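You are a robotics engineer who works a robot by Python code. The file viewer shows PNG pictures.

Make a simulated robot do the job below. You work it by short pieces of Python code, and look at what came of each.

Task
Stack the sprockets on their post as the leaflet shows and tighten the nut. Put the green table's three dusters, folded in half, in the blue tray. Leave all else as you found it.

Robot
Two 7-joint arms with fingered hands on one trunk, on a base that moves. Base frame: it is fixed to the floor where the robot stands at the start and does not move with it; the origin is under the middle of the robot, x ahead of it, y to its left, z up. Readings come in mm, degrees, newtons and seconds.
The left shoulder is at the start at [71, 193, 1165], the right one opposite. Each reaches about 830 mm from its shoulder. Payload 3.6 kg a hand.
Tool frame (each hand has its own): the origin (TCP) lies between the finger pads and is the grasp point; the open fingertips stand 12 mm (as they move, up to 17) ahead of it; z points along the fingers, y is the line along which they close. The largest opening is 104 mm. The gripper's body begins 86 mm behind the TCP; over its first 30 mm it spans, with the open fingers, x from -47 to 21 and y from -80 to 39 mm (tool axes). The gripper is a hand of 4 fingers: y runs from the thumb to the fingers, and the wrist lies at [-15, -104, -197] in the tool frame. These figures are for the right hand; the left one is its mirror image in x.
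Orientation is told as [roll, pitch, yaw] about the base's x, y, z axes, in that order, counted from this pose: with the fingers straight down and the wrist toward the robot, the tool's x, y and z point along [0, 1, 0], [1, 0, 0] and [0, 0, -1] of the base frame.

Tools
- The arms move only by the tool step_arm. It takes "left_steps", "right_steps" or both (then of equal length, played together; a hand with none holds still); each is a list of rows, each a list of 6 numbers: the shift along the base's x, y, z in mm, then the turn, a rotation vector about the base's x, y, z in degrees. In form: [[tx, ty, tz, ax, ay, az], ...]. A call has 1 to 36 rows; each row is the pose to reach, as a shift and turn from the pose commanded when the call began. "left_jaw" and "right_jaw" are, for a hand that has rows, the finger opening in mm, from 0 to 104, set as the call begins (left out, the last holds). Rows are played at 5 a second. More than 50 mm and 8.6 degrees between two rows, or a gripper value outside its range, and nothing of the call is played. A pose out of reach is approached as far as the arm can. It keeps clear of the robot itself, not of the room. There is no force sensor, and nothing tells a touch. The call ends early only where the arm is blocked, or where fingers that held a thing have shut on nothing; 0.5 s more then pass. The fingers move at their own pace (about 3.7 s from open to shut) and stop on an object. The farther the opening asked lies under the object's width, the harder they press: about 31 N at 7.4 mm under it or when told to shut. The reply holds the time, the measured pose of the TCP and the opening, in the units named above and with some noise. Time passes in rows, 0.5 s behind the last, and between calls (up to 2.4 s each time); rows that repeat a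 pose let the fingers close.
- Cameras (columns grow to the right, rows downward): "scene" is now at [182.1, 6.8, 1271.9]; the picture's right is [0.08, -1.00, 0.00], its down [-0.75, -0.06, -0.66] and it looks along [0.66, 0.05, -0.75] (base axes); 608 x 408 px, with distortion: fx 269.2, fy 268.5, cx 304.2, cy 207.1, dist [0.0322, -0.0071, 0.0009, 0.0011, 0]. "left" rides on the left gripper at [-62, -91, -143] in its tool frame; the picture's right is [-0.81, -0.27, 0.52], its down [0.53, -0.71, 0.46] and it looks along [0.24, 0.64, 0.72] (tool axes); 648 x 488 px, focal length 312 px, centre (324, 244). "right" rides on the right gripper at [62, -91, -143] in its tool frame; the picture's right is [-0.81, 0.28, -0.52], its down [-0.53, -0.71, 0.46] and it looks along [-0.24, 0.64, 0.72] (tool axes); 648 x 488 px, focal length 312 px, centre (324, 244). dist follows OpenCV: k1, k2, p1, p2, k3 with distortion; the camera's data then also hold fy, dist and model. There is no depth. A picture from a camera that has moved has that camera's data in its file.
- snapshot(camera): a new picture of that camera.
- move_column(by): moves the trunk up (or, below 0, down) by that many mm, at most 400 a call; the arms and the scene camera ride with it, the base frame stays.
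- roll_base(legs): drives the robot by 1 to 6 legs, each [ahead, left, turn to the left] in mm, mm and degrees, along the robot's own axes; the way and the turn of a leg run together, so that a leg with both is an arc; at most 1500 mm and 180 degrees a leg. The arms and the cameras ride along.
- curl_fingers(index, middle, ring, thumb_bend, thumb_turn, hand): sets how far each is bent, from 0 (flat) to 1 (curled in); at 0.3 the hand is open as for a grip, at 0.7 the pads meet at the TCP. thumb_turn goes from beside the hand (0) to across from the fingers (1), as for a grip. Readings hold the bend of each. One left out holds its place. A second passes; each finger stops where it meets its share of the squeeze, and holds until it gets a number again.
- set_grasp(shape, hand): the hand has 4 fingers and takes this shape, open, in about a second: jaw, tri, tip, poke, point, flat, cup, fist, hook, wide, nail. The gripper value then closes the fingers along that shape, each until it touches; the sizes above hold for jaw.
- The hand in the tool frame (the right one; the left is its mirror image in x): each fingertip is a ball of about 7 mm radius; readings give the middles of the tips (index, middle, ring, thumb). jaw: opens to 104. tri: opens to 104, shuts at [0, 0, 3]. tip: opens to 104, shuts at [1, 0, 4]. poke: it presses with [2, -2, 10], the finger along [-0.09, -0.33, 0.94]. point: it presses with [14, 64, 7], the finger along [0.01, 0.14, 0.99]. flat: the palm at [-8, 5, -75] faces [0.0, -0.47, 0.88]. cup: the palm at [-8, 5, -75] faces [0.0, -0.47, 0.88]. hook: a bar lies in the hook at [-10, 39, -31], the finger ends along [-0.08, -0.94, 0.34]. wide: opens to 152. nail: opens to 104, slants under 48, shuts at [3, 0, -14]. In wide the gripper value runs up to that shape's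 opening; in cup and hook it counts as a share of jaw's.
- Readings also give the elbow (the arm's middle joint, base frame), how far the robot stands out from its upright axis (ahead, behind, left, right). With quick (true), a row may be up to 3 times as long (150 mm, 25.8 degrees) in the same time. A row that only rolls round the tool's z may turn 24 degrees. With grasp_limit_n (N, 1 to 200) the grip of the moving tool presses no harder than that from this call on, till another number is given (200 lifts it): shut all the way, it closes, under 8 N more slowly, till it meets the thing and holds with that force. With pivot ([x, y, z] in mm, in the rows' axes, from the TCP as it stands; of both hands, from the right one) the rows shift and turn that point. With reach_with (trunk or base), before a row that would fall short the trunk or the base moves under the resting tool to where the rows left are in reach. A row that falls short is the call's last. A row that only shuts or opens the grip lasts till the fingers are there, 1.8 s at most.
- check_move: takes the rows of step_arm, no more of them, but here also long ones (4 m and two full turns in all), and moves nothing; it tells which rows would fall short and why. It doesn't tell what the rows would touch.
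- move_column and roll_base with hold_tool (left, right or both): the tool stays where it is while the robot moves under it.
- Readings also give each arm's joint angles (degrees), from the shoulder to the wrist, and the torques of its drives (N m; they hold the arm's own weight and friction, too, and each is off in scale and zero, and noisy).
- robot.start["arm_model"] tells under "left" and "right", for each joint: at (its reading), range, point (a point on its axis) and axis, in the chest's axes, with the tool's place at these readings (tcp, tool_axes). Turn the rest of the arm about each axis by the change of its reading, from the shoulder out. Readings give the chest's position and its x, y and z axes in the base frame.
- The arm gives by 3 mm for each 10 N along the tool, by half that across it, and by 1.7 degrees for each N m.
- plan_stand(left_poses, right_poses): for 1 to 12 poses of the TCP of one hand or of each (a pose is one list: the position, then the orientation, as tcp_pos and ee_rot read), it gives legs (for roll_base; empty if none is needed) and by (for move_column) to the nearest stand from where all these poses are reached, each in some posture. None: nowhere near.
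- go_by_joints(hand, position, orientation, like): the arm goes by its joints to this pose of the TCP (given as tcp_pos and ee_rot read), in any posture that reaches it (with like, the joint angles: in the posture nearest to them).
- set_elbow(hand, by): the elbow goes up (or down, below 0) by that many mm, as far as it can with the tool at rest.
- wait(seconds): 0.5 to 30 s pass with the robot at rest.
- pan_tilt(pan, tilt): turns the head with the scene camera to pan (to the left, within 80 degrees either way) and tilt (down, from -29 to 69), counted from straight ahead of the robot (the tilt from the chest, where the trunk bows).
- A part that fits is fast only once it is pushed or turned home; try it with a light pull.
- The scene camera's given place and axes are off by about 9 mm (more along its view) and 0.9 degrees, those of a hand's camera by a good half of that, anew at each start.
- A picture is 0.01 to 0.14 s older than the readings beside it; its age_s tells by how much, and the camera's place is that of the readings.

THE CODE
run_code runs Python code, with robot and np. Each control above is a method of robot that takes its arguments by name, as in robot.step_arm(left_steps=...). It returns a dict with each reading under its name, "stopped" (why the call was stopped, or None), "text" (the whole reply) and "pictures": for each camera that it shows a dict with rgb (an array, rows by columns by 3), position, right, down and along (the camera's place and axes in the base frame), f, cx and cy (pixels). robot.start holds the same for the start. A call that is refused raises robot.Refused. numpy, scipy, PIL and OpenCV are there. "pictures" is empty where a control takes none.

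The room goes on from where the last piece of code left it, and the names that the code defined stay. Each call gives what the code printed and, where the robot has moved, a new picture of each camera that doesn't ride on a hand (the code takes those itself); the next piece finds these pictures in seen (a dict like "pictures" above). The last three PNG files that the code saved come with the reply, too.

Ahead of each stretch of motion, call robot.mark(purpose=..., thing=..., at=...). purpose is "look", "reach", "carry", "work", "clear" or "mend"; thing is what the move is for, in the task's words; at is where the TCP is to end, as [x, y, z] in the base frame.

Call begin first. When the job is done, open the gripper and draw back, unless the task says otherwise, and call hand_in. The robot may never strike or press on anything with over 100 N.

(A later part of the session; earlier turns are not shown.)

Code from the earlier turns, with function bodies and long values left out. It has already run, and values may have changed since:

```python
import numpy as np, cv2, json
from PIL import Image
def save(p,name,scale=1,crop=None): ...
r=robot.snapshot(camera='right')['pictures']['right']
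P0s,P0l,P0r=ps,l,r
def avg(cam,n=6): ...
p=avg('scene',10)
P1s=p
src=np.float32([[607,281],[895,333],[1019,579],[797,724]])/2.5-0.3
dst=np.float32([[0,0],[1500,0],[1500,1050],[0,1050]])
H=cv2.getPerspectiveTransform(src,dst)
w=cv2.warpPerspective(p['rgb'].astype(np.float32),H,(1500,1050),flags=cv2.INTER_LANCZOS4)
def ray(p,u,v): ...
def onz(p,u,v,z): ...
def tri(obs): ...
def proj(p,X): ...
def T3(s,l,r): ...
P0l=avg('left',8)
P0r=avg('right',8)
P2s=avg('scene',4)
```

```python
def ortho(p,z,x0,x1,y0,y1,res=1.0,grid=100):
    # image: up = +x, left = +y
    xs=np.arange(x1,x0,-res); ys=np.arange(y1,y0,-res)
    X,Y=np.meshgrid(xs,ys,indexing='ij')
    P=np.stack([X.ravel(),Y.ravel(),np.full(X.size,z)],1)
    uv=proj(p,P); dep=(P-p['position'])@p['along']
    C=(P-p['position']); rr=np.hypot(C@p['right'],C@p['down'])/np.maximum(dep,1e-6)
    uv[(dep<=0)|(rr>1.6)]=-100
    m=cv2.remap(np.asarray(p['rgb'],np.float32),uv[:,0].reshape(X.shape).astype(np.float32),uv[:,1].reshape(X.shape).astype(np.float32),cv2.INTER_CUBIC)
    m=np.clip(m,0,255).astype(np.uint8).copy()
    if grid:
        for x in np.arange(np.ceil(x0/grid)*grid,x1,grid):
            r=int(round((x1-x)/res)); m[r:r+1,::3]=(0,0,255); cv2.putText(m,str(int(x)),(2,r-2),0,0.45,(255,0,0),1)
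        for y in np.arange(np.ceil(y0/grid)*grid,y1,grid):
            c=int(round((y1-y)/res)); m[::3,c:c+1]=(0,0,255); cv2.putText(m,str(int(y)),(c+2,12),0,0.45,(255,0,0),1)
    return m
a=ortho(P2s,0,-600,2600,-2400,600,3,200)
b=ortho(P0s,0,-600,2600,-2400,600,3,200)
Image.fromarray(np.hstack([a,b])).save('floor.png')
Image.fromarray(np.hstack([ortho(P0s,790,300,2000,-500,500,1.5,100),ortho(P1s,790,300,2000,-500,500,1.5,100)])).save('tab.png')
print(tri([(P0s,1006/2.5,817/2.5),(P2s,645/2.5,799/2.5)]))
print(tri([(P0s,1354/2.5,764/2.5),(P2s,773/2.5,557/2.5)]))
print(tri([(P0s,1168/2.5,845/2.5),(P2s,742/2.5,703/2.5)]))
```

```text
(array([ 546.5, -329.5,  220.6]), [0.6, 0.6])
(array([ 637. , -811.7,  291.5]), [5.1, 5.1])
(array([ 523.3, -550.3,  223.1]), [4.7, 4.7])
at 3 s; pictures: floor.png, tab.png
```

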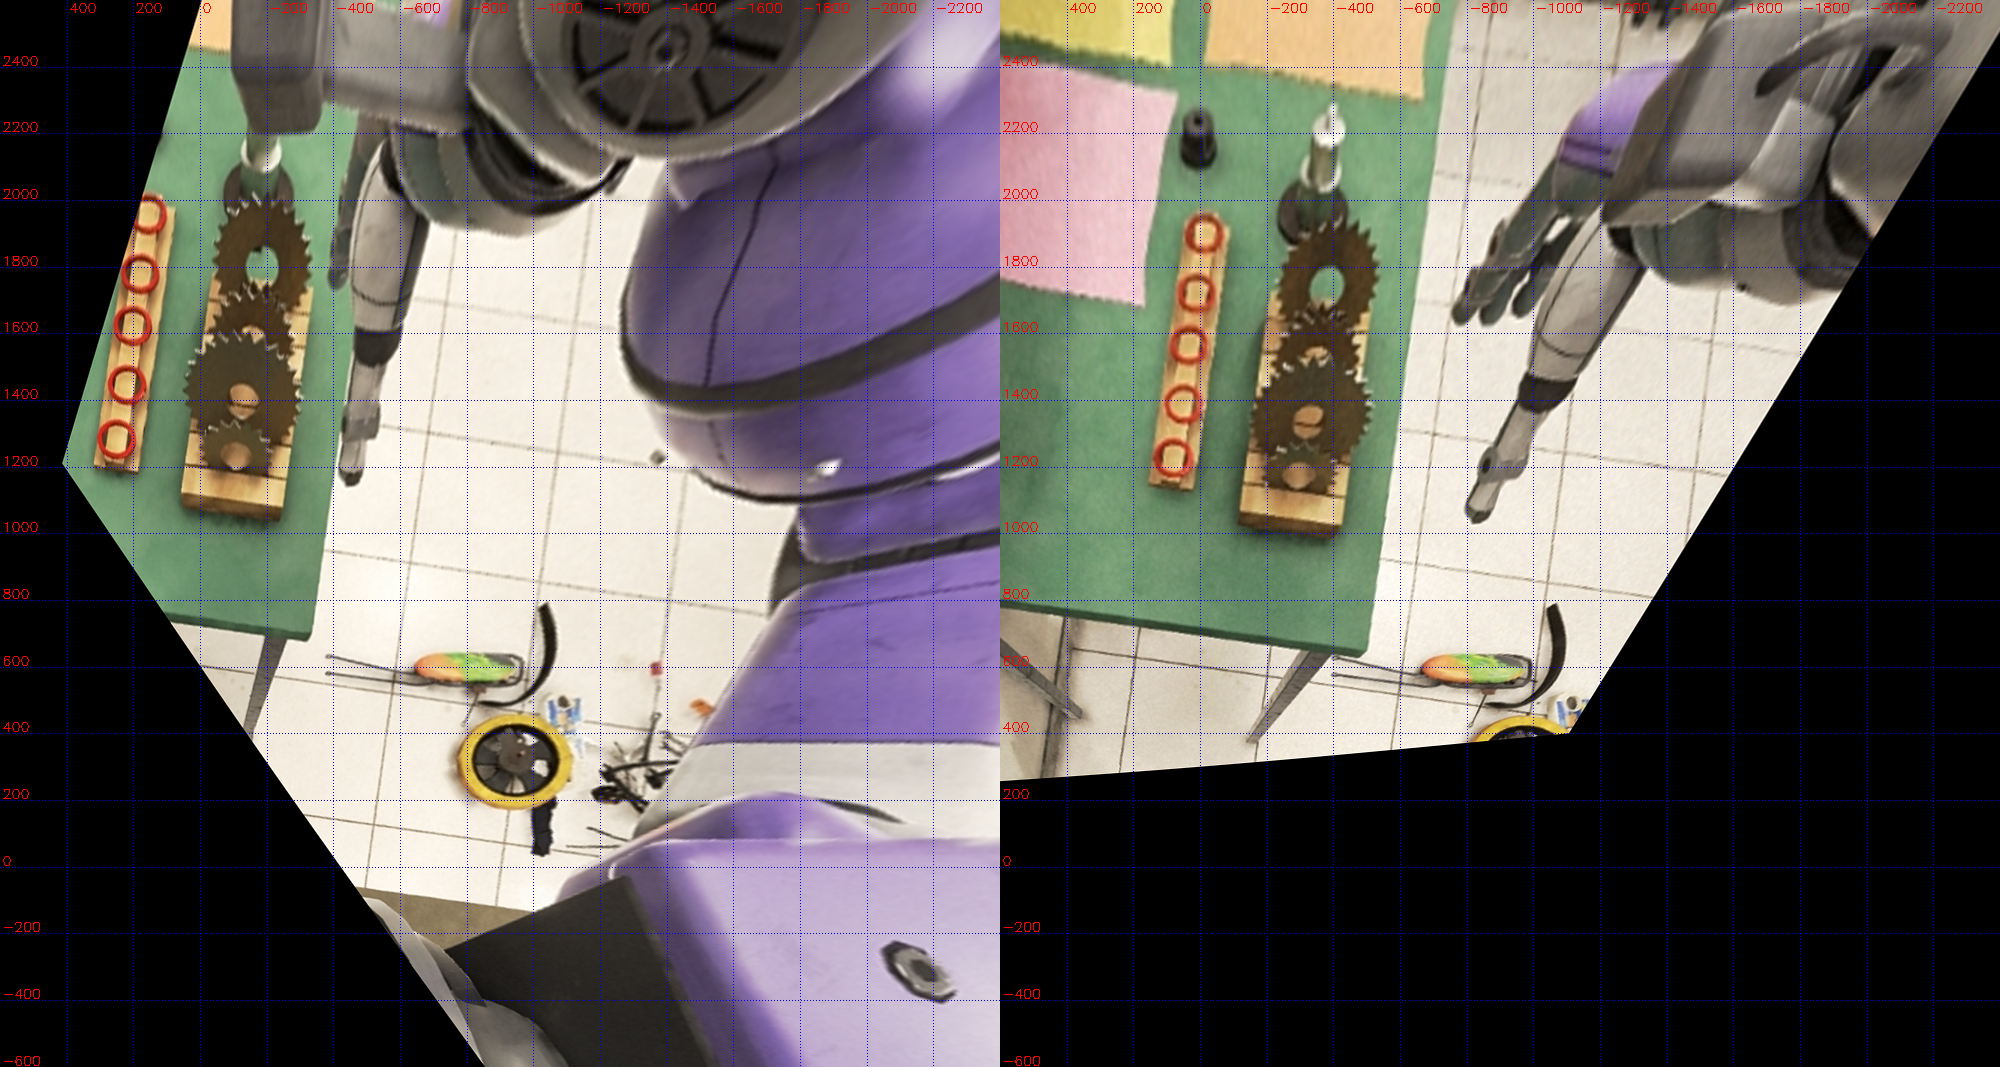

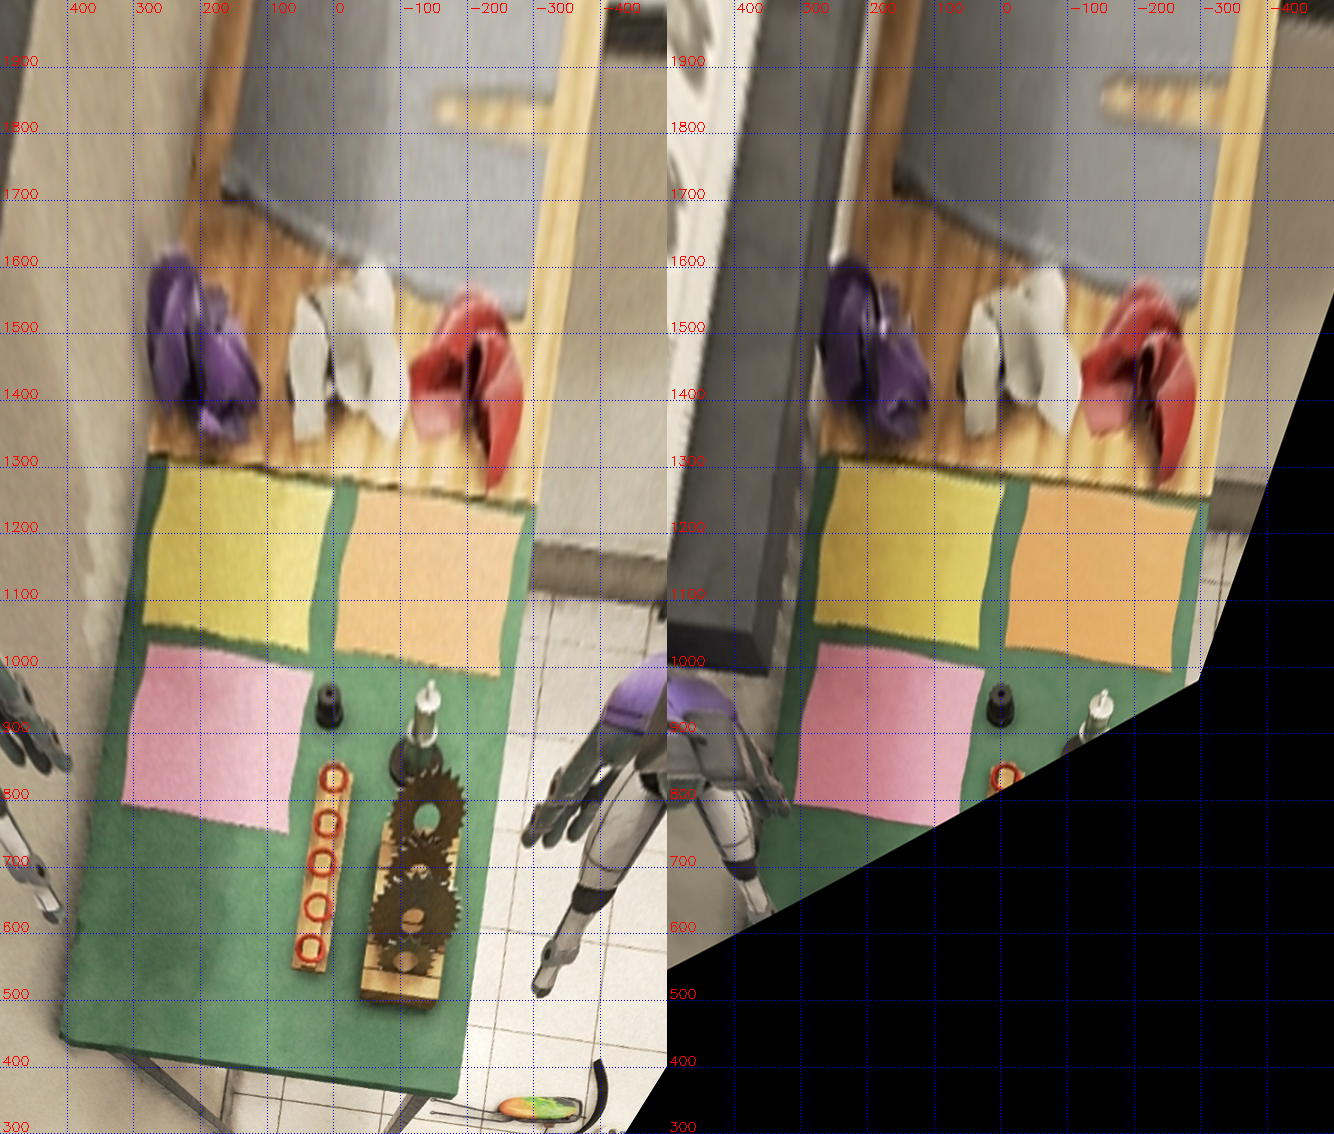

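```python
save(P2s,'a.png',7,(245,180,460,345))
a=ortho(P2s,0,300,1000,-1200,-300,1.2,0)
b=ortho(P0s,0,300,1000,-1200,-300,1.2,0)
c=ortho(P0r,0,300,1000,-1200,-300,1.2,0)
Image.fromarray(np.vstack([np.hstack([a,b]),np.hstack([c,c*0])])).save('floor.png')
```

```text
at 3 s; pictures: a.png, floor.png
```

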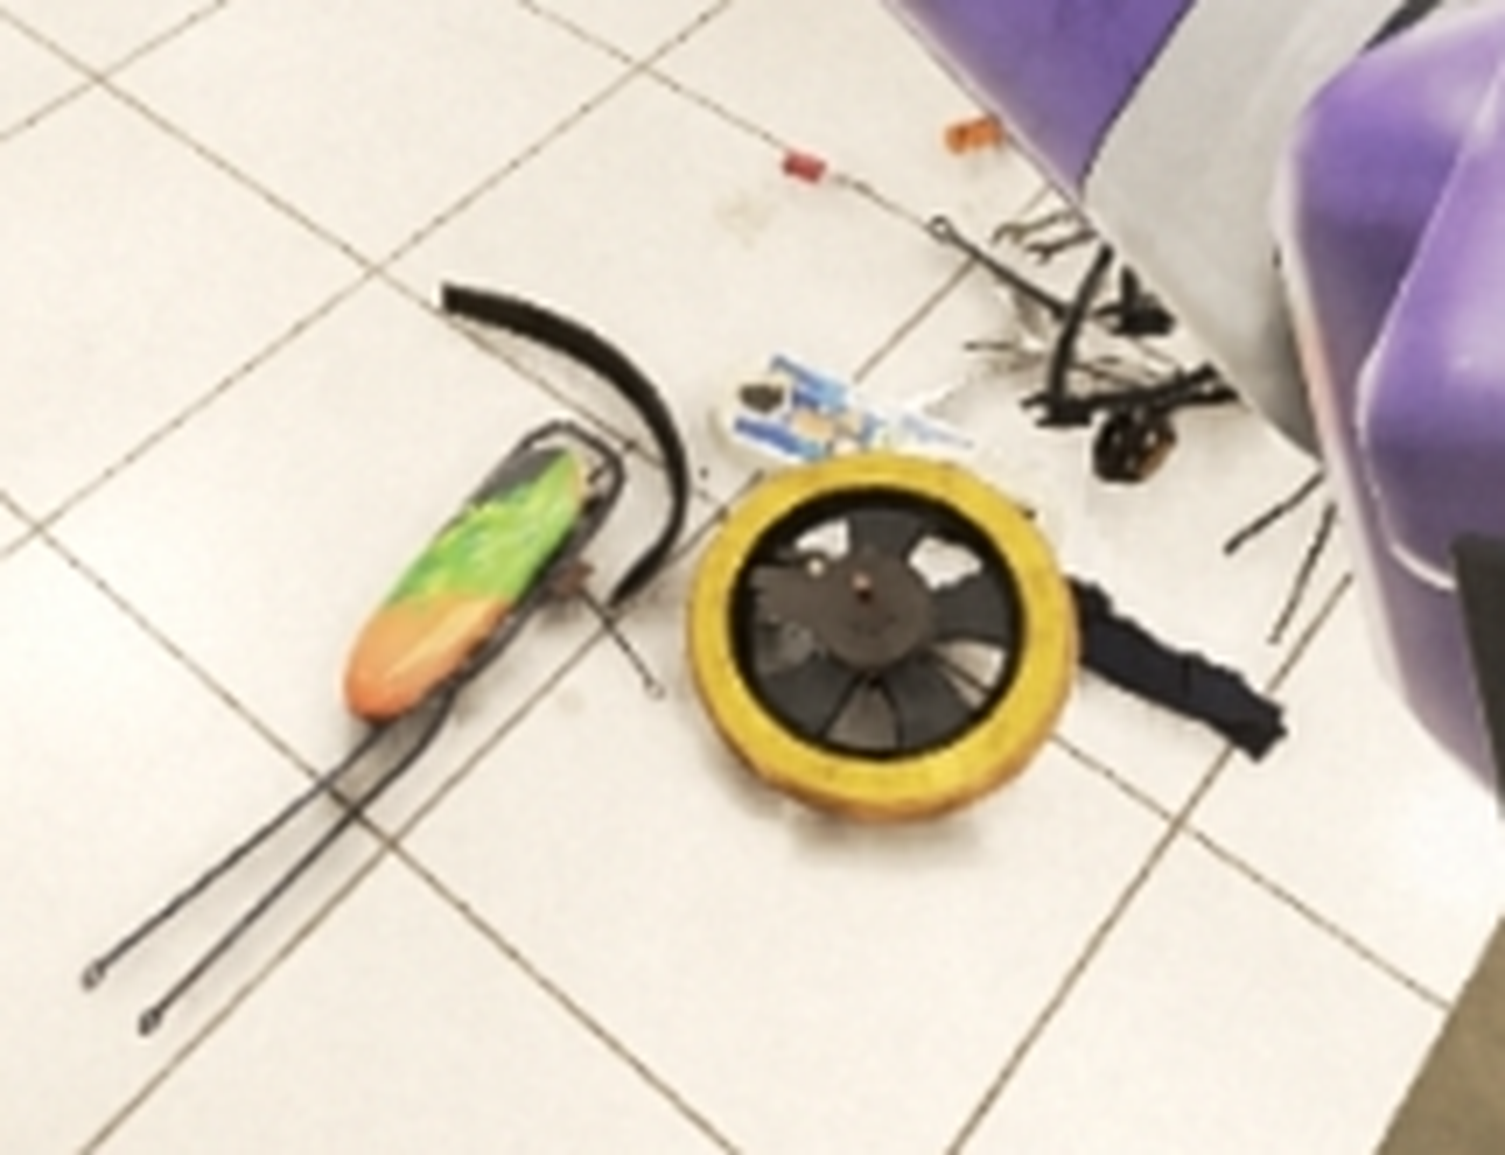

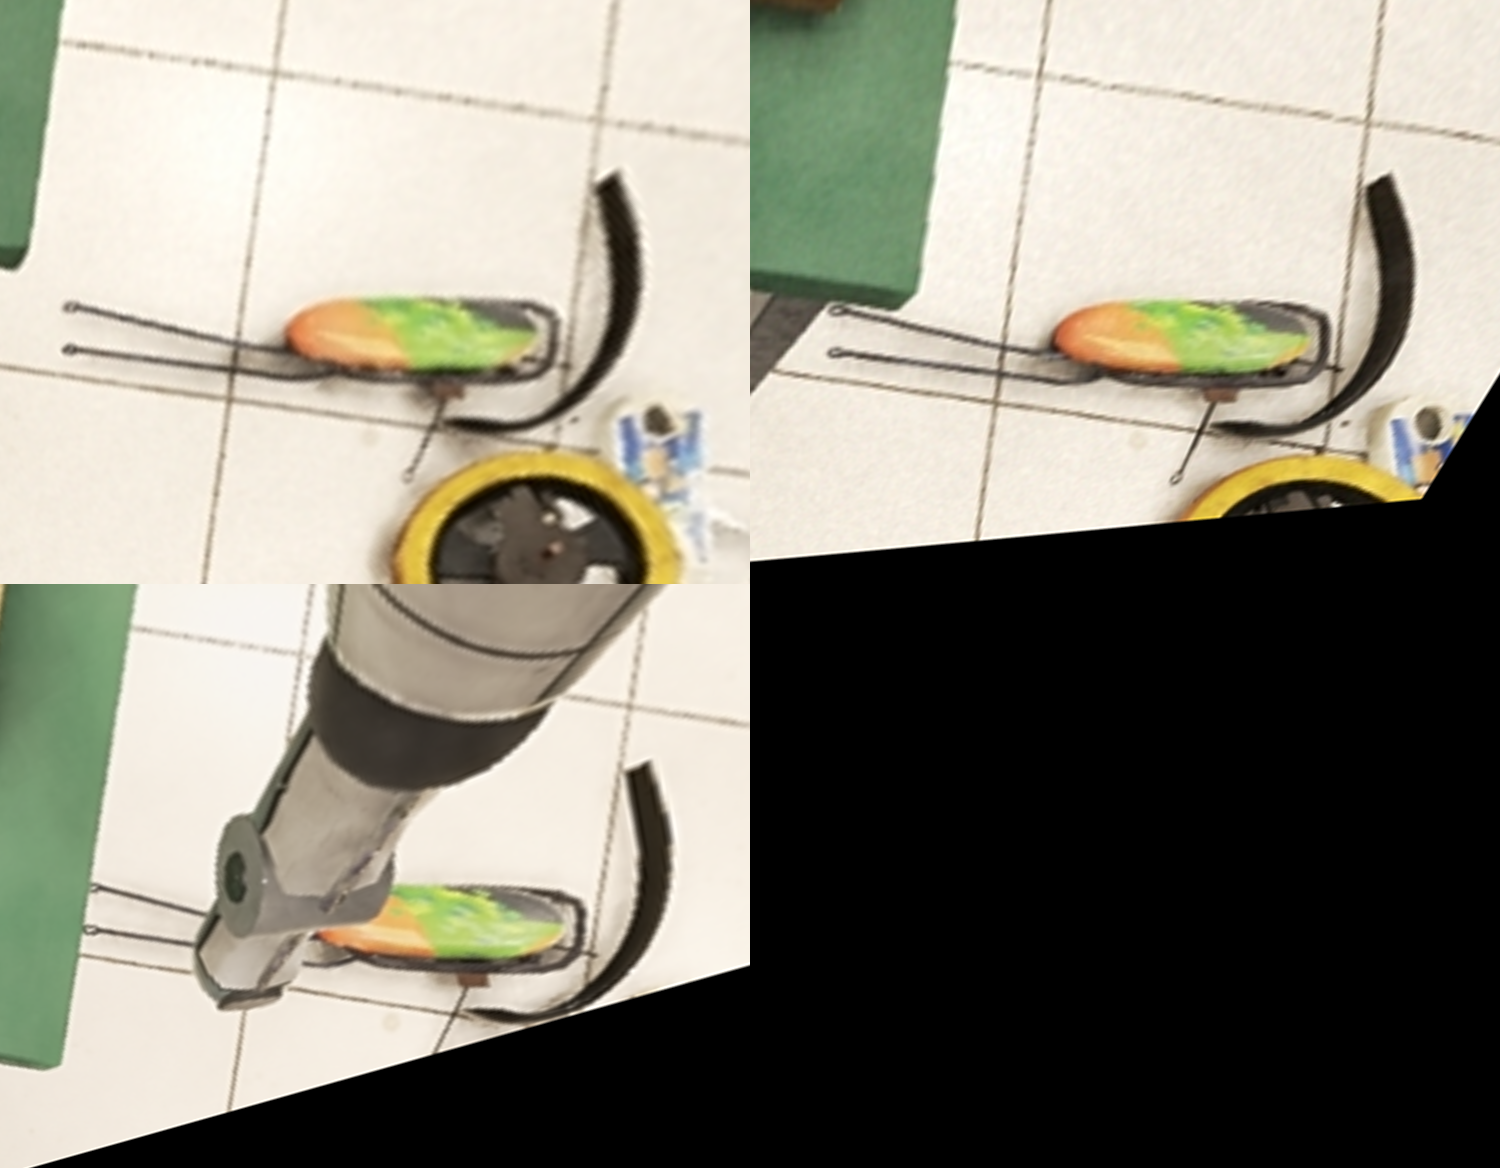

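```python
robot.mark(purpose='look',thing='way to the long side of the green table',at=[424,-152,1029])
s=robot.pan_tilt(pan=-80,tilt=32)
P3s=avg('scene',4)
save(P3s,'scene.png',2.5)
```

```text
at 5 s; pictures: scene, scene.png
```

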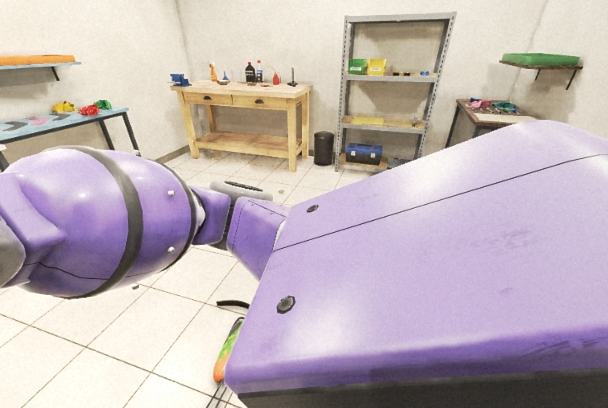

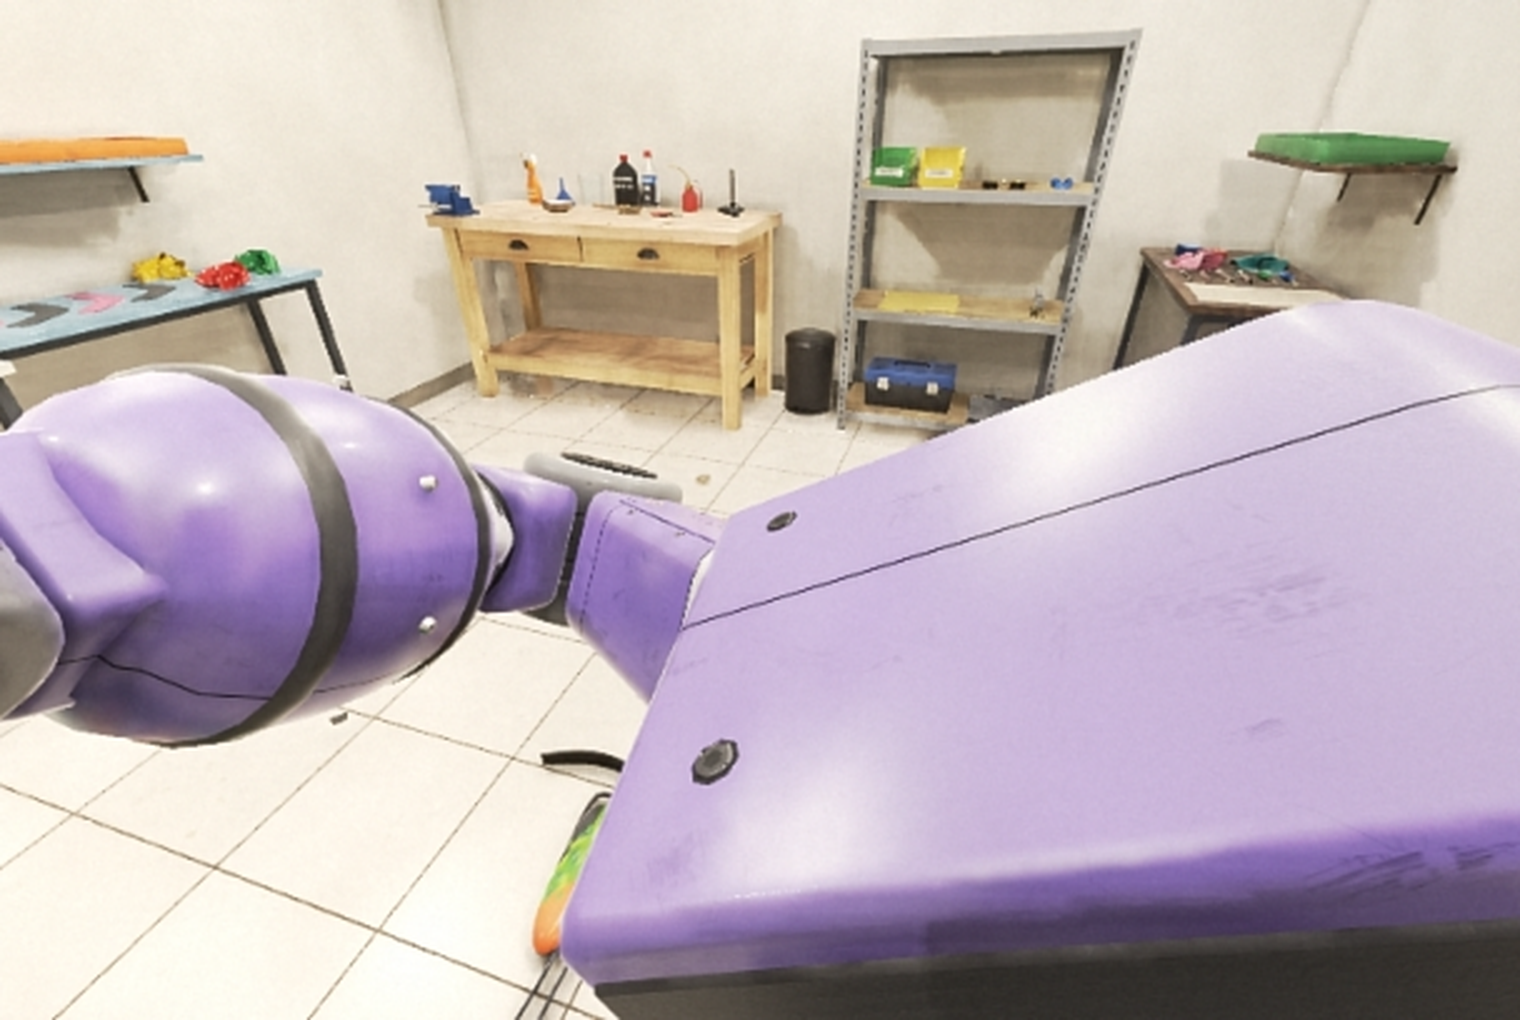

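```python
print('shelf bottom corner',T3((467,203),(563,62),None))
print('shelf top corner',T3((463,168),(540,0),None))
print('leaflet base corner',T3((390,122),(208,62),None))
for nm,(u,v) in dict(wb_leg=(732,428),wb_leg2=(487,395),bin=(808,413),rack1=(840,430),rack2=(1050,425),br_leg=(1115,368)).items():
    print(nm,onz(P3s,u/2.5,v/2.5,0))
print('brown table',onz(P3s,1143/2.5,248/2.5,790),onz(P3s,1188/2.5,305/2.5,790),onz(P3s,1295/2.5,255/2.5,790))
print('wall base',onz(P0s,585/2.5,765/2.5,0),onz(P0s,470/2.5,1020/2.5,0))
print('legs',onz(P0s,562/2.5,890/2.5,0),onz(P0s,875/2.5,970/2.5,0))
save(P0l,'l.png',4,(0,0,330,200))
```

```text
shelf bottom corner (array([ 475.2,  161.1, 1145.3]), [5.1, 5.1])
shelf top corner (array([ 481.1,  160.4, 1153.7]), [1.4, 1.4])
leaflet base corner (array([ 488. ,  192.6, 1169. ]), [3.8, 3.8])
wb_leg [  744.5 -2892.3     0. ]
wb_leg2 [ 2061.2 -3065.7     0. ]
bin [  418.8 -3127.2     0. ]
rack1 [  251.1 -2957.      0. ]
rack2 [ -699.7 -3177.9     0. ]
br_leg [-1188.8 -4042.7     0. ]
brown table [ -845.7 -3087.1   790. ] [ -727.1 -2223.4   790. ] [-1328.8 -3007.8   790. ]
wall base [655.1 377.9   0. ] [266.4 451.6   0. ]
legs [445.6 362.5   0. ] [ 374.8 -157.5    0. ]
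at 5 s; pictures: l.png
```

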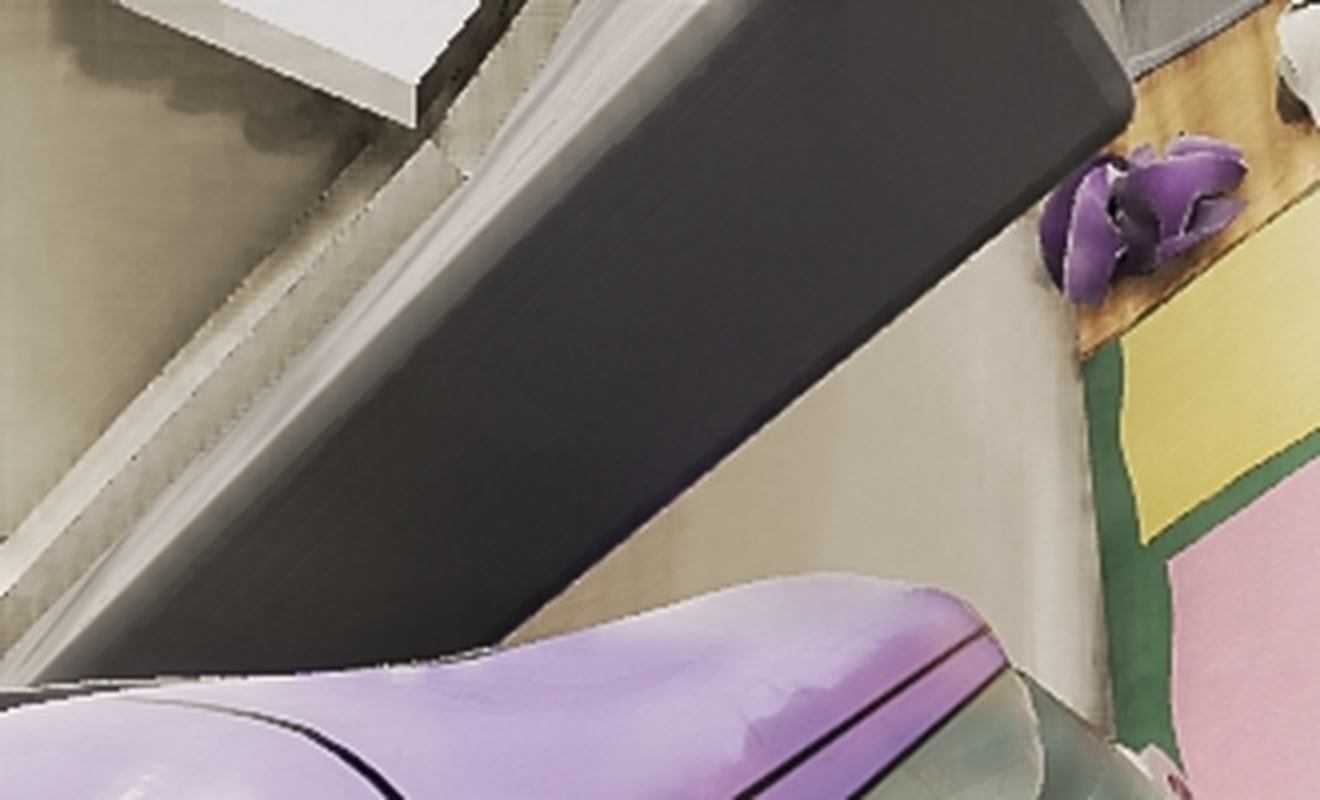

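```python
robot.mark(purpose='look',thing='floor round the base',at=[424,-152,1029])
s=robot.pan_tilt(pan=-52,tilt=69)
P4s=avg('scene',4)
save(P4s,'scene.png',2.5)
Image.fromarray(ortho(P4s,0,-1000,1200,-2000,600,2,200)).save('floor.png')
```

```text
at 6 s; pictures: scene, scene.png, floor.png
```

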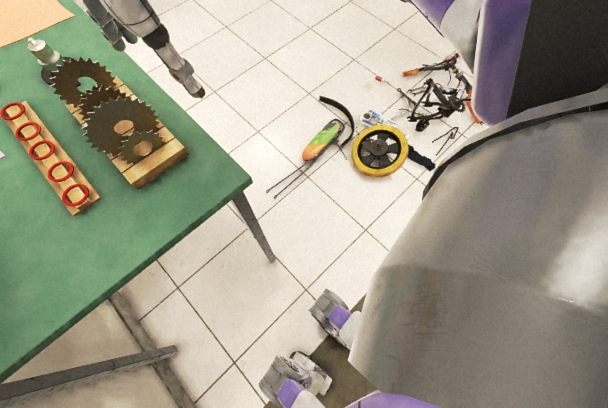

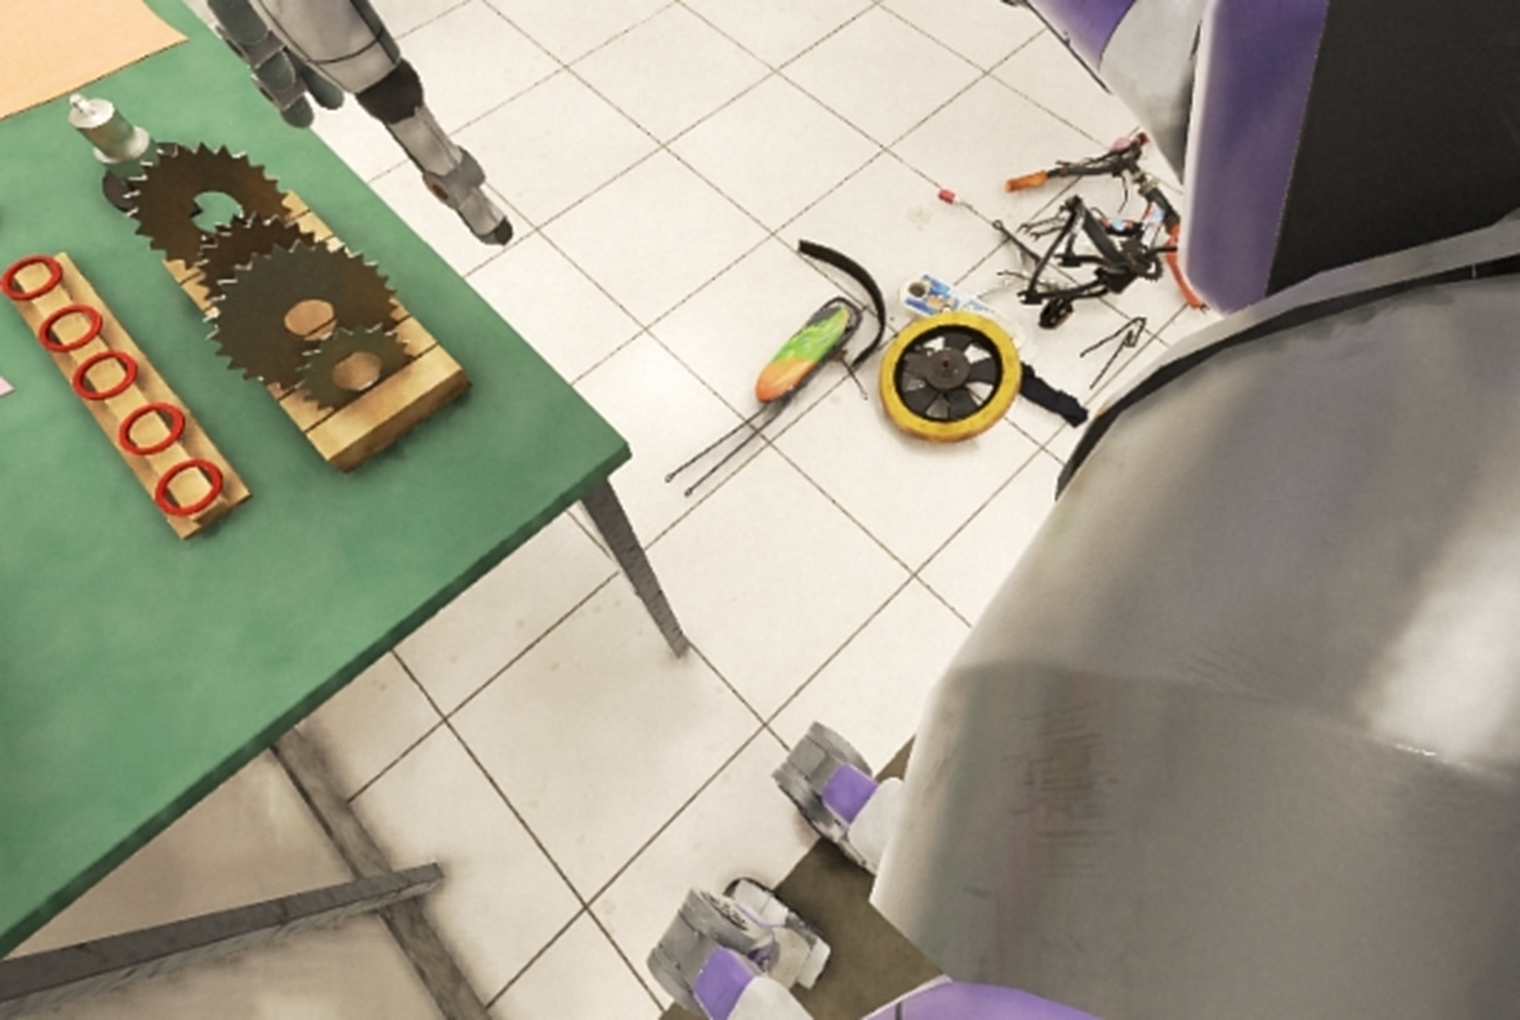

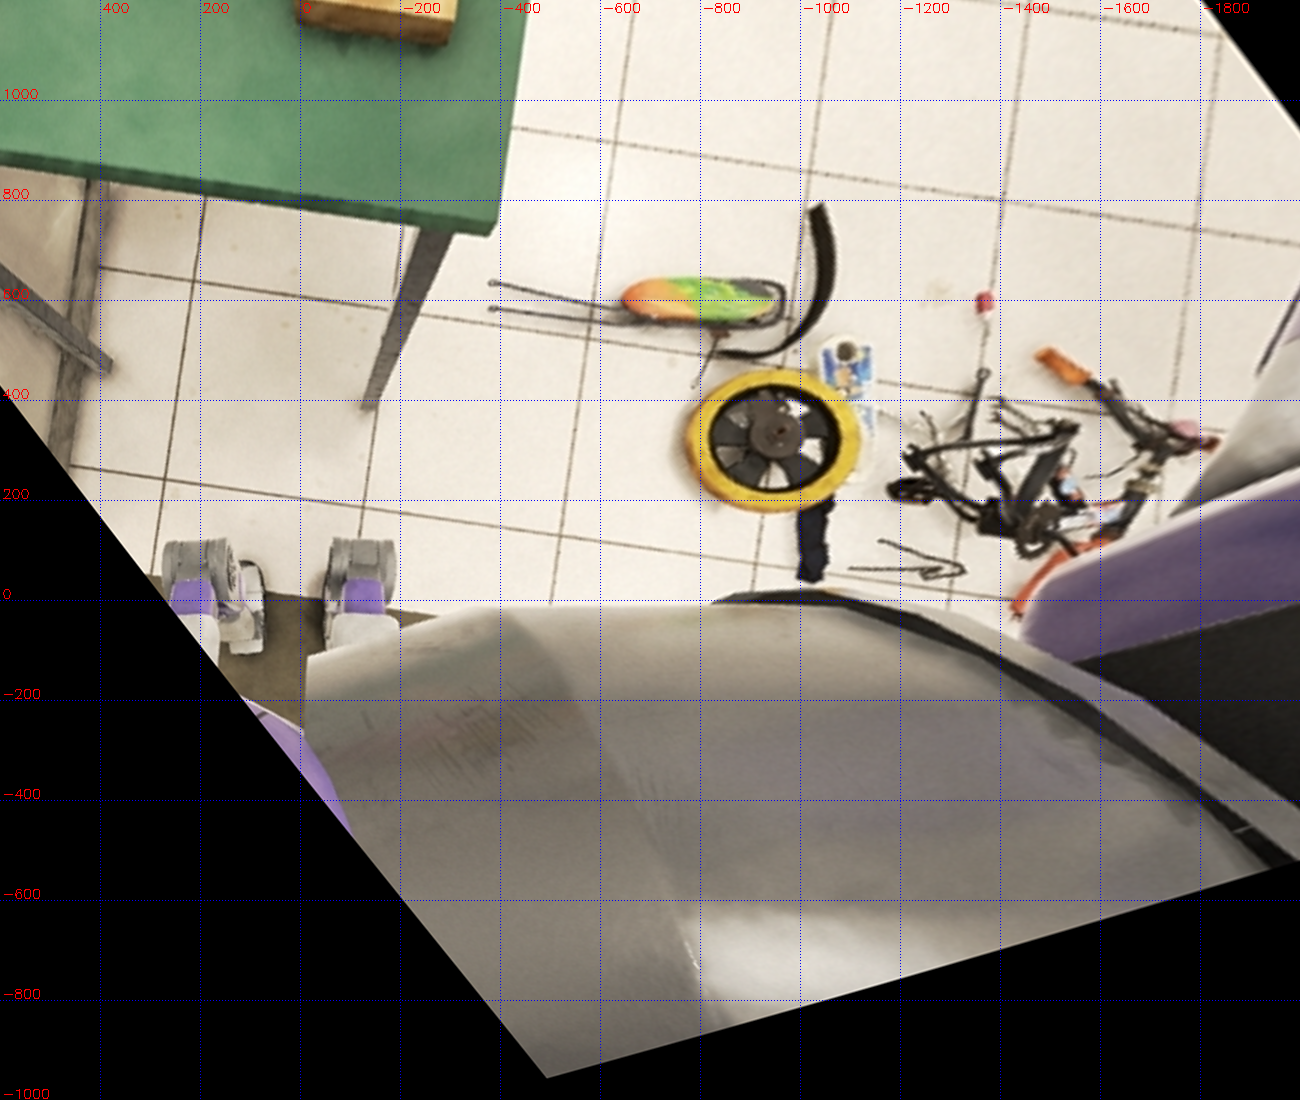

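```python
from scipy.spatial.transform import Rotation as Rot, Slerp
from scipy.optimize import least_squares
AM=robot.start['arm_model']
R0=np.array([[0,1,0],[1,0,0],[0,0,-1.]]).T
def rpy2R(r): return Rot.from_euler('xyz',r,degrees=True).as_matrix()@R0
def R2rpy(R): return Rot.from_matrix(R@R0.T).as_euler('xyz',degrees=True)
def rv(v): return Rot.from_rotvec(np.radians(np.array(v,float))).as_matrix()
def Rz(a): return rv([0,0,a])
def rodr(a,t):
    K=np.array([[0,-a[2],a[1]],[a[2],0,-a[0]],[-a[1],a[0],0]]); return np.eye(3)+np.sin(t)*K+(1-np.cos(t))*K@K
def fk(h,q,cp,cR):
    m=AM[h];R=np.eye(3);t=np.zeros(3);pts=[];axs=[]
    for i in range(7):
        a=np.array(m['axis'][i]);a=a/np.linalg.norm(a);p=np.array(m['point'][i])
        pts.append(R@p+t);axs.append(R@a)
        Ri=rodr(a,np.radians(q[i]-m['at'][i]))
        t=R@(p-Ri@p)+t;R=R@Ri
    tcp=R@np.array(m['tcp'])+t;Rt=R@np.array(m['tool_axes']).T
    return cR@tcp+cp,cR@Rt,np.array(pts)@cR.T+cp,np.array(axs)@cR.T
def ik(h,P,R,cp,cR,q0,w=0.002,it=60,margin=2):
    rg=np.array(AM[h]['range']);q=np.clip(np.array(q0,float),rg[:,0]+margin,rg[:,1]-margin)
    for k in range(it):
        p,Rt,pts,axs=fk(h,q,cp,cR)
        e=np.r_[(P-p)/200,Rot.from_matrix(R@Rt.T).as_rotvec()]
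        if np.abs(e).max()<5e-4: break
        J=np.vstack([np.cross(axs,p-pts).T/200,axs.T])
        free=np.ones(7,bool)
        for _ in range(3):
            Jf=J*free
            dq=np.degrees(Jf.T@np.linalg.solve(Jf@Jf.T+w*np.eye(6),e))
            bad=((q+dq<rg[:,0]+margin-1e-6)&(q<=rg[:,0]+margin+1e-3))|((q+dq>rg[:,1]-margin+1e-6)&(q>=rg[:,1]-margin-1e-3))
            if not (bad&free).any(): break
            free&=~bad
        n=np.abs(dq).max()
        if n>20:dq*=20/n
        q=np.clip(q+dq,rg[:,0]+margin,rg[:,1]-margin)
    return q,np.linalg.norm(e[:3])*200,np.degrees(np.linalg.norm(e[3:])),pts
def allik(h,P,R,cp,cR,n=30,seed=0):
    rg=np.array(AM[h]['range']);rs=np.random.RandomState(seed);out=[]
    for i in range(n):
        q,ep,er,pts=ik(h,np.array(P,float),R,cp,cR,rs.uniform(rg[:,0],rg[:,1]))
        if ep<1 and er<0.5: out.append((np.minimum(q-rg[:,0],rg[:,1]-q).min(),q,pts))
    out.sort(key=lambda a:-a[0]); return out
ST=s
cp0=np.array(ST['chest position']);cR0=np.array(ST['chest axes']).T
for h in ['left','right']:
    p,R,pts,ax=fk(h,ST[h+'_joint angles'],cp0,cR0);print(h,p,R2rpy(R));print(pts)
def mk(z,y):
    z=np.array(z,float);z/=np.linalg.norm(z);y=np.array(y,float);y-=z*(y@z);y/=np.linalg.norm(y);return np.stack([np.cross(y,z),y,z],1)
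# robot frame at the long side: x ahead, y left
def show(nm,h,P,R,k=3,cp=cp0,cR=cR0):
    o=allik(h,P,R,cp,cR);print(nm,len(o))
    seen_=[]
    for m,q,pts in o:
        if all(np.abs(q-a).max()>60 for a in seen_):
            seen_.append(q);print('   m%.0f'%m,q.round(0),'elb',pts[3].round(0),'wr',pts[5].round(0))
            if len(seen_)>=k:break
for yy in [150,300]:
    show('L rack thumb right %d'%yy,'left',[450,yy,890],mk([0,0,-1],[0,1,0]))
    show('L rack thumb left %d'%yy,'left',[450,yy,890],mk([0,0,-1],[0,-1,0]))
    show('R rack thumb right %d'%yy,'right',[450,yy,890],mk([0,0,-1],[0,1,0]))
for az in [0,-30,-60,-90]:
    d=np.array([np.cos(np.radians(az)),np.sin(np.radians(az)),0])
    show('L post az %d'%az,'left',np.array([470,0,860])-45*d,mk(d,[0,0,-1]))
```

```text
left [ 483.3  225.8 1032. ] [ 0.1  0.  -0.2]
[[  70.8  124.6 1165.5]
 [  70.8  192.6 1165.5]
 [ 120.5  252.9 1114. ]
 [ 260.4  387.7 1010.1]
 [ 316.5  348.5 1078.2]
 [ 379.   240.7 1229.3]
 [ 412.   240.6 1185.4]]
right [ 424.3 -152.4 1028.5] [ 0.1  0.1 -0. ]
[[  70.8 -124.6 1165.5]
 [  70.8 -192.6 1165.5]
 [ 125.1 -263.3 1137.2]
 [ 275.2 -415.2 1082.5]
 [ 309.1 -338.5 1130.7]
 [ 320.1 -167.7 1225.7]
 [ 353.2 -167.6 1181.8]]
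L rack thumb right 150 2
   m10 [ 126.   26. -113.  108.  -96.  105.   -9.] elb [ 362.  306. 1191.] wr [ 435.   46. 1087.]
L rack thumb left 150 13
   m38 [ 78.  53. -51. 106. -84.  75. 132.] elb [ 238.  430. 1047.] wr [ 465.  254. 1087.]
   m23 [ 133.   55. -124.  106.  -52.   43.  117.] elb [ 268.  434. 1201.] wr [ 465.  254. 1087.]
   m22 [ 63.  40. -26. 106.  84. -93. -48.] elb [231. 385. 977.] wr [ 465.  254. 1087.]
R rack thumb right 150 9
   m29 [ 84.   6. -60.  90.  67. -77. -22.] elb [ 337. -199. 1000.] wr [ 465.   46. 1087.]
   m10 [ 122.   10. -108.   90.  -75.   36.  162.] elb [ 383. -218. 1174.] wr [ 465.   46. 1087.]
   m3 [ 141.   -2. -134.   90.  161.  -18.  -55.] elb [ 366. -161. 1265.] wr [ 465.   46. 1087.]
L rack thumb right 300 18
   m13 [ 130.   51. -119.  115. -109.  102.  -26.] elb [ 285.  419. 1194.] wr [ 435.  196. 1087.]
   m13 [ -51.  129.   62.  115. -109.  102.  -26.] elb [ 285.  420. 1191.] wr [ 435.  196. 1087.]
   m8 [-33. 139.  37. 115.  81. -85. 158.] elb [ 301.  382. 1263.] wr [ 435.  196. 1087.]
L rack thumb left 300 19
   m33 [ 126.   71. -114.   93.  -50.   64.   97.] elb [ 198.  479. 1171.] wr [ 465.  404. 1087.]
   m23 [-24. 124.  18.  93. -19.  51.  76.] elb [ 233.  445. 1255.] wr [ 465.  404. 1087.]
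   m17 [-31. 117.  33.  93. 147. -55. -94.] elb [ 216.  464. 1222.] wr [ 465.  405. 1087.]
R rack thumb right 300 7
   m2 [ 123.  -21. -116.   55.  -51.   36.  150.] elb [ 353.  -56. 1175.] wr [ 465.  196. 1087.]
   m2 [ 91. -21. -64.  55.  64. -68. -26.] elb [ 328.  -56. 1049.] wr [ 465.  196. 1087.]
L post az 0 14
   m19 [ 20.   2. -49. 125. 138.  78.  40.] elb [ 44. 180. 854.] wr [228. -15. 964.]
   m19 [  35.   12.  -62.  125.  -35.  -90. -124.] elb [121. 232. 859.] wr [228. -15. 965.]
L post az -30 10
   m9 [  7.  -7. -16. 135.   7. -66. 157.] elb [-18. 146. 868.] wr [253. 108. 964.]
   m9 [  22.   25.  -37.  135.    1.  -63. -161.] elb [ 63. 307. 874.] wr [253. 108. 965.]
L post az -60 21
   m20 [ 27.  29. -17. 124.  54. -63. 150.] elb [ 91. 336. 888.] wr [336. 202. 964.]
   m20 [  40.   48.  -40.  124. -125.   44.  -13.] elb [138. 414. 954.] wr [336. 202. 964.]
   m20 [  93.   59. -104.  124.   27.  -20. -143.] elb [ 233.  447. 1080.] wr [336. 202. 965.]
L post az -90 20
   m46 [ 61.  46. -47.  98. -80.  61. -64.] elb [213. 401. 979.] wr [455. 242. 964.]
   m34 [ 48.  30. -22.  98.  84. -81. 116.] elb [188. 341. 916.] wr [455. 242. 964.]
   m14 [ 121.   46. -133.   98.   -9.   28. -109.] elb [ 305.  400. 1155.] wr [455. 242. 965.]
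at 6 s; pictures: none, as the robot has not moved
```

```python
ST=s
CMD={}
def upd(r,sync=()):
    global ST
    if 'left_tcp_pos' in r: ST=r
    for h in sync: CMD[h]=pose(h)
    return r
def pose(h): return np.array(ST[h+'_tcp_pos'],float),rpy2R(ST[h+'_ee_rot'])
def chest(): return np.array(ST['chest position'],float),np.array(ST['chest axes'],float).T
upd(s,('left','right'))
def brief(hs=('left','right')):
    print('t',ST['time'],'stopped',ST['stopped'],'base',ST['robot x, y, heading'],'chest',ST['chest position'])
    for h in hs: print(h,ST[h+'_tcp_pos'],ST[h+'_ee_rot'],'w',ST[h+'_gripper_width'],'q',ST[h+'_joint angles'],'elb',ST[h+'_elbow'])
def path(start,wps,step=40,ang=7.5,n=None,blend=0):
    # wps: list of (P,R) or (P,R,step); returns list of poses
    out=[];P,R=start
    for w in wps:
        P1=np.array(w[0],float);R1=R if w[1] is None else w[1];st=w[2] if len(w)>2 else step
        dv=Rot.from_matrix(R1@R.T).as_rotvec()
        k=max(1,int(np.ceil(max(np.linalg.norm(P1-P)/st,np.degrees(np.linalg.norm(dv))/ang)-1e-6)))
        for i in range(1,k+1): out.append((P+(P1-P)*i/k,Rot.from_rotvec(dv*i/k).as_matrix()@R))
        P,R=P1,R1
    return out
def rows_of(h,ps):
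    P,R=CMD[h]
    return [[float(a) for a in np.r_[p-P,np.degrees(Rot.from_matrix(r@R.T).as_rotvec())]] for p,r in ps]
def play(L=None,Rr=None,lj=None,rj=None,quiet=False,**kw):
    n=max(len(L or []),len(Rr or []))
    seq={}
    if L: seq['left']=L+[L[-1]]*(n-len(L))
    if Rr: seq['right']=Rr+[Rr[-1]]*(n-len(Rr))
    nch=int(np.ceil(n/36));sz=int(np.ceil(n/nch))
    for i in range(0,n,sz):
        a=dict(kw)
        for h in seq: a[h+'_steps']=rows_of(h,seq[h][i:i+sz])
        if i==0:
            if lj is not None:a['left_jaw']=float(lj)
            if rj is not None:a['right_jaw']=float(rj)
        r=upd(robot.step_arm(**a))
        bad=False
        for h in seq:
            tgt=seq[h][i:i+sz][-1];CMD[h]=tgt
            e=np.linalg.norm(pose(h)[0]-tgt[0]);ea=np.degrees(np.linalg.norm(Rot.from_matrix(pose(h)[1]@tgt[1].T).as_rotvec()))
            if e>6 or ea>3: print('!! off target',h,round(e,1),round(ea,1));bad=True
        if r['stopped'] or bad:
            print('STOPPED',r['stopped']);print(r['text'][:600])
            if r['stopped']:
                for h in seq: CMD[h]=pose(h)
            brief(tuple(seq));raise RuntimeError('move ended short')
    if not quiet: brief(tuple(seq))
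    return r
def chk(h,ps):
    out=robot.check_move(**{h+'_steps':rows_of(h,ps)[:36]});print(out['text']);return out
pl=path(CMD['left'],[([455,190,985],rpy2R([0,-15,0]))],step=25)
print(rpy2R([0,-15,0])[:,2])
chk('left',pl)
```

```text
[ 0.3  0.  -1. ]
left hand would fall short: row 3 (row 3: joint 4 at its end (1 is at the shoulder); short by 9.0 mm and 2.0 degrees; the last pose is in reach with the trunk moved by 50.0 mm; with reach_with the robot looks for a place from which the rows are in reach)
left fingertips at the last pose, as now bent (base frame): [[512.0, 184.0, 997.0], [513.0, 201.0, 996.0], [513.0, 218.0, 1001.0], [399.0, 190.0, 968.0]]
at 6 s; pictures: scene
```

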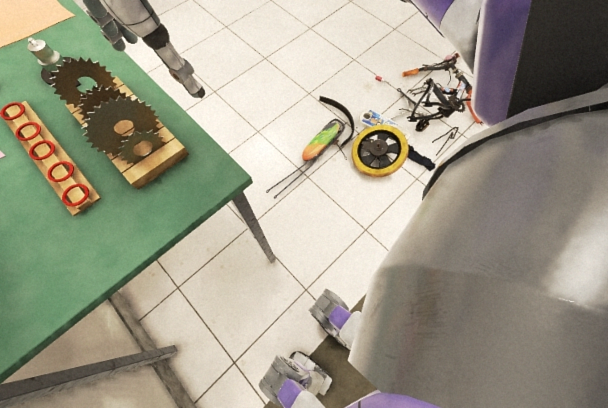

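```python
for P,rp in [([455,170,975],[0,-8,-10]),([460,150,975],[0,-8,-20]),([450,140,985],[0,-5,-25])]:
    pl=path(CMD['left'],[(P,rpy2R(rp))],step=25)
    q=ST['left_joint angles']
    for p,R in pl: q,ep,er,pts=ik('left',p,R,*chest(),q,margin=0)
    print(P,rp,q,ep,er,pts[3],pts[5])
    chk('left',pl)
```

```text
[455, 170, 975] [0, -8, -10] [  56.2   40.1  -17.8  140.5   36.6 -100.9   36.3] 0.005718816192187513 0.0009171249990559661 [209.5 386.9 962.5] [ 328.8  207.5 1155.8]
every row is in reach
left fingertips at the last pose, as now bent (base frame): [[511.0, 154.0, 980.0], [515.0, 171.0, 979.0], [518.0, 187.0, 983.0], [398.0, 180.0, 965.0]]
[460, 150, 975] [0, -8, -20] [ 57.2  38.8 -17.8 137.7  42.2 -96.6  28.1] 0.005172686627568439 0.00047308338582567995 [215.1 381.3 961.2] [ 342.2  208.9 1155.8]
every row is in reach
left fingertips at the last pose, as now bent (base frame): [[512.0, 125.0, 980.0], [519.0, 140.0, 979.0], [525.0, 156.0, 983.0], [405.0, 170.0, 965.0]]
[450, 140, 985] [0, -5, -25] [  61.3   37.4  -18.3  136.8   48.  -100.7   25.9] 0.002355471451799309 0.00024469023117411077 [232.  374.8 968. ] [ 346.5  204.8 1172.4]
every row is in reach
left fingertips at the last pose, as now bent (base frame): [[500.0, 110.0, 987.0], [508.0, 125.0, 986.0], [516.0, 140.0, 990.0], [397.0, 165.0, 978.0]]
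at 6 s; pictures: scene
```

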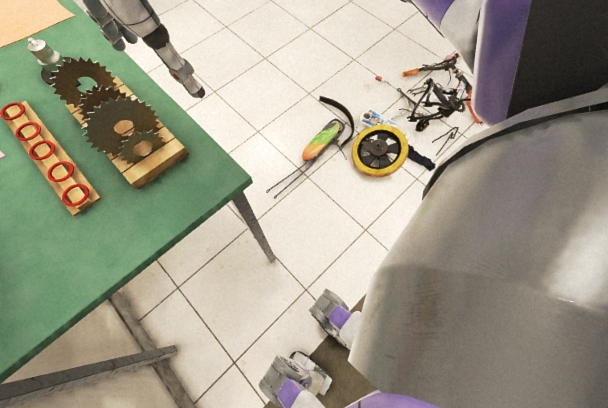

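```python
LOG=[]
def shot(cam,n=4):
    p=avg(cam,n);p['cam']=cam;p['t']=ST['time']
    if cam!='scene': p['tcp'],p['Rt']=pose(cam)
    p['base']=list(ST['robot x, y, heading']);p['chest']=chest();p['head']=ST['head pan, tilt']
    LOG.append(p);return p
robot.mark(purpose='clear',thing='shelf corner',at=[450,140,985])
play(L=path(CMD['left'],[([460,200,998],rpy2R([0,-3,-8])),([450,140,985],rpy2R([0,-5,-25]))],step=35))
A1l=shot('left');save(A1l,'l.png',2)
robot.mark(purpose='reach',thing='sprockets, round the bike parts',at=[100,-560,1029])
r=upd(robot.pan_tilt(pan=-35,tilt=45))
r=upd(robot.roll_base(legs=[[-30,-150,-55]]),('left','right'));print(r['text'])
P5s=shot('scene');save(P5s,'scene.png',2.5)
```

```text
!! off target left 87.8 22.4
STOPPED stopped in row 3 (left hand): the arm was blocked; the commanded pose is now the measured one
time: 7.0
left_tcp_pos: [475.3, 216.1, 1020.7]
left_ee_rot: [0.1, -1.0, -3.0]
left_gripper_width: 103.7
left_shape: jaw
left_bend: [0.3, 0.3, 0.3, 0.3, 0.97]
left_fingertips: [[-5.8, 58.4, 2.7], [10.6, 58.2, 4.5], [28.5, 60.6, 0.1], [0.2, -58.8, 1.7]]
left_joint angles: [69.8, 42.3, -16.1, 130.4, 47.1, -111.3, 38.0]
left_joint torques: [10.69, 4.64, 4.58, 1.94, -0.36, 0.49, 0.03]
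left_elbow: [248.0, 396.0, 1007.0]
right_tcp_pos: [424.2, -152.7, 1028.7]
right_ee_rot: [0.1, 0.0, 0.0]
right_gripper_width: 103.7
right_shape: jaw
right_bend: [0.3, 0.3, 0.3, 0.3, 0.97]
right_fingertips: [[5.9, 57.7,
t 7.0 stopped stopped in row 3 (left hand): the arm was blocked; the commanded pose is now the measured one base [1.6, -0.0, -0.0] chest [52.9, -0.6, 1174.9]
left [475.3, 216.1, 1020.7] [0.1, -1.0, -3.0] w 103.7 q [69.8, 42.3, -16.1, 130.4, 47.1, -111.3, 38.0] elb [248.0, 396.0, 1007.0]
Traceback (most recent call last):
  File "code14", line 9, in <module>
    play(L=path(CMD['left'],[([460,200,998],rpy2R([0,-3,-8])),([450,140,985],rpy2R([0,-5,-25]))],step=35))
    ~~~~^^^^^^^^^^^^^^^^^^^^^^^^^^^^^^^^^^^^^^^^^^^^^^^^^^^^^^^^^^^^^^^^^^^^^^^^^^^^^^^^^^^^^^^^^^^^^^^^^^
  File "code12", line 50, in play
    brief(tuple(seq));raise RuntimeError('move ended short')
                      ^^^^^^^^^^^^^^^^^^^^^^^^^^^^^^^^^^^^^^
RuntimeError: move ended short
at 7 s; pictures: scene
```

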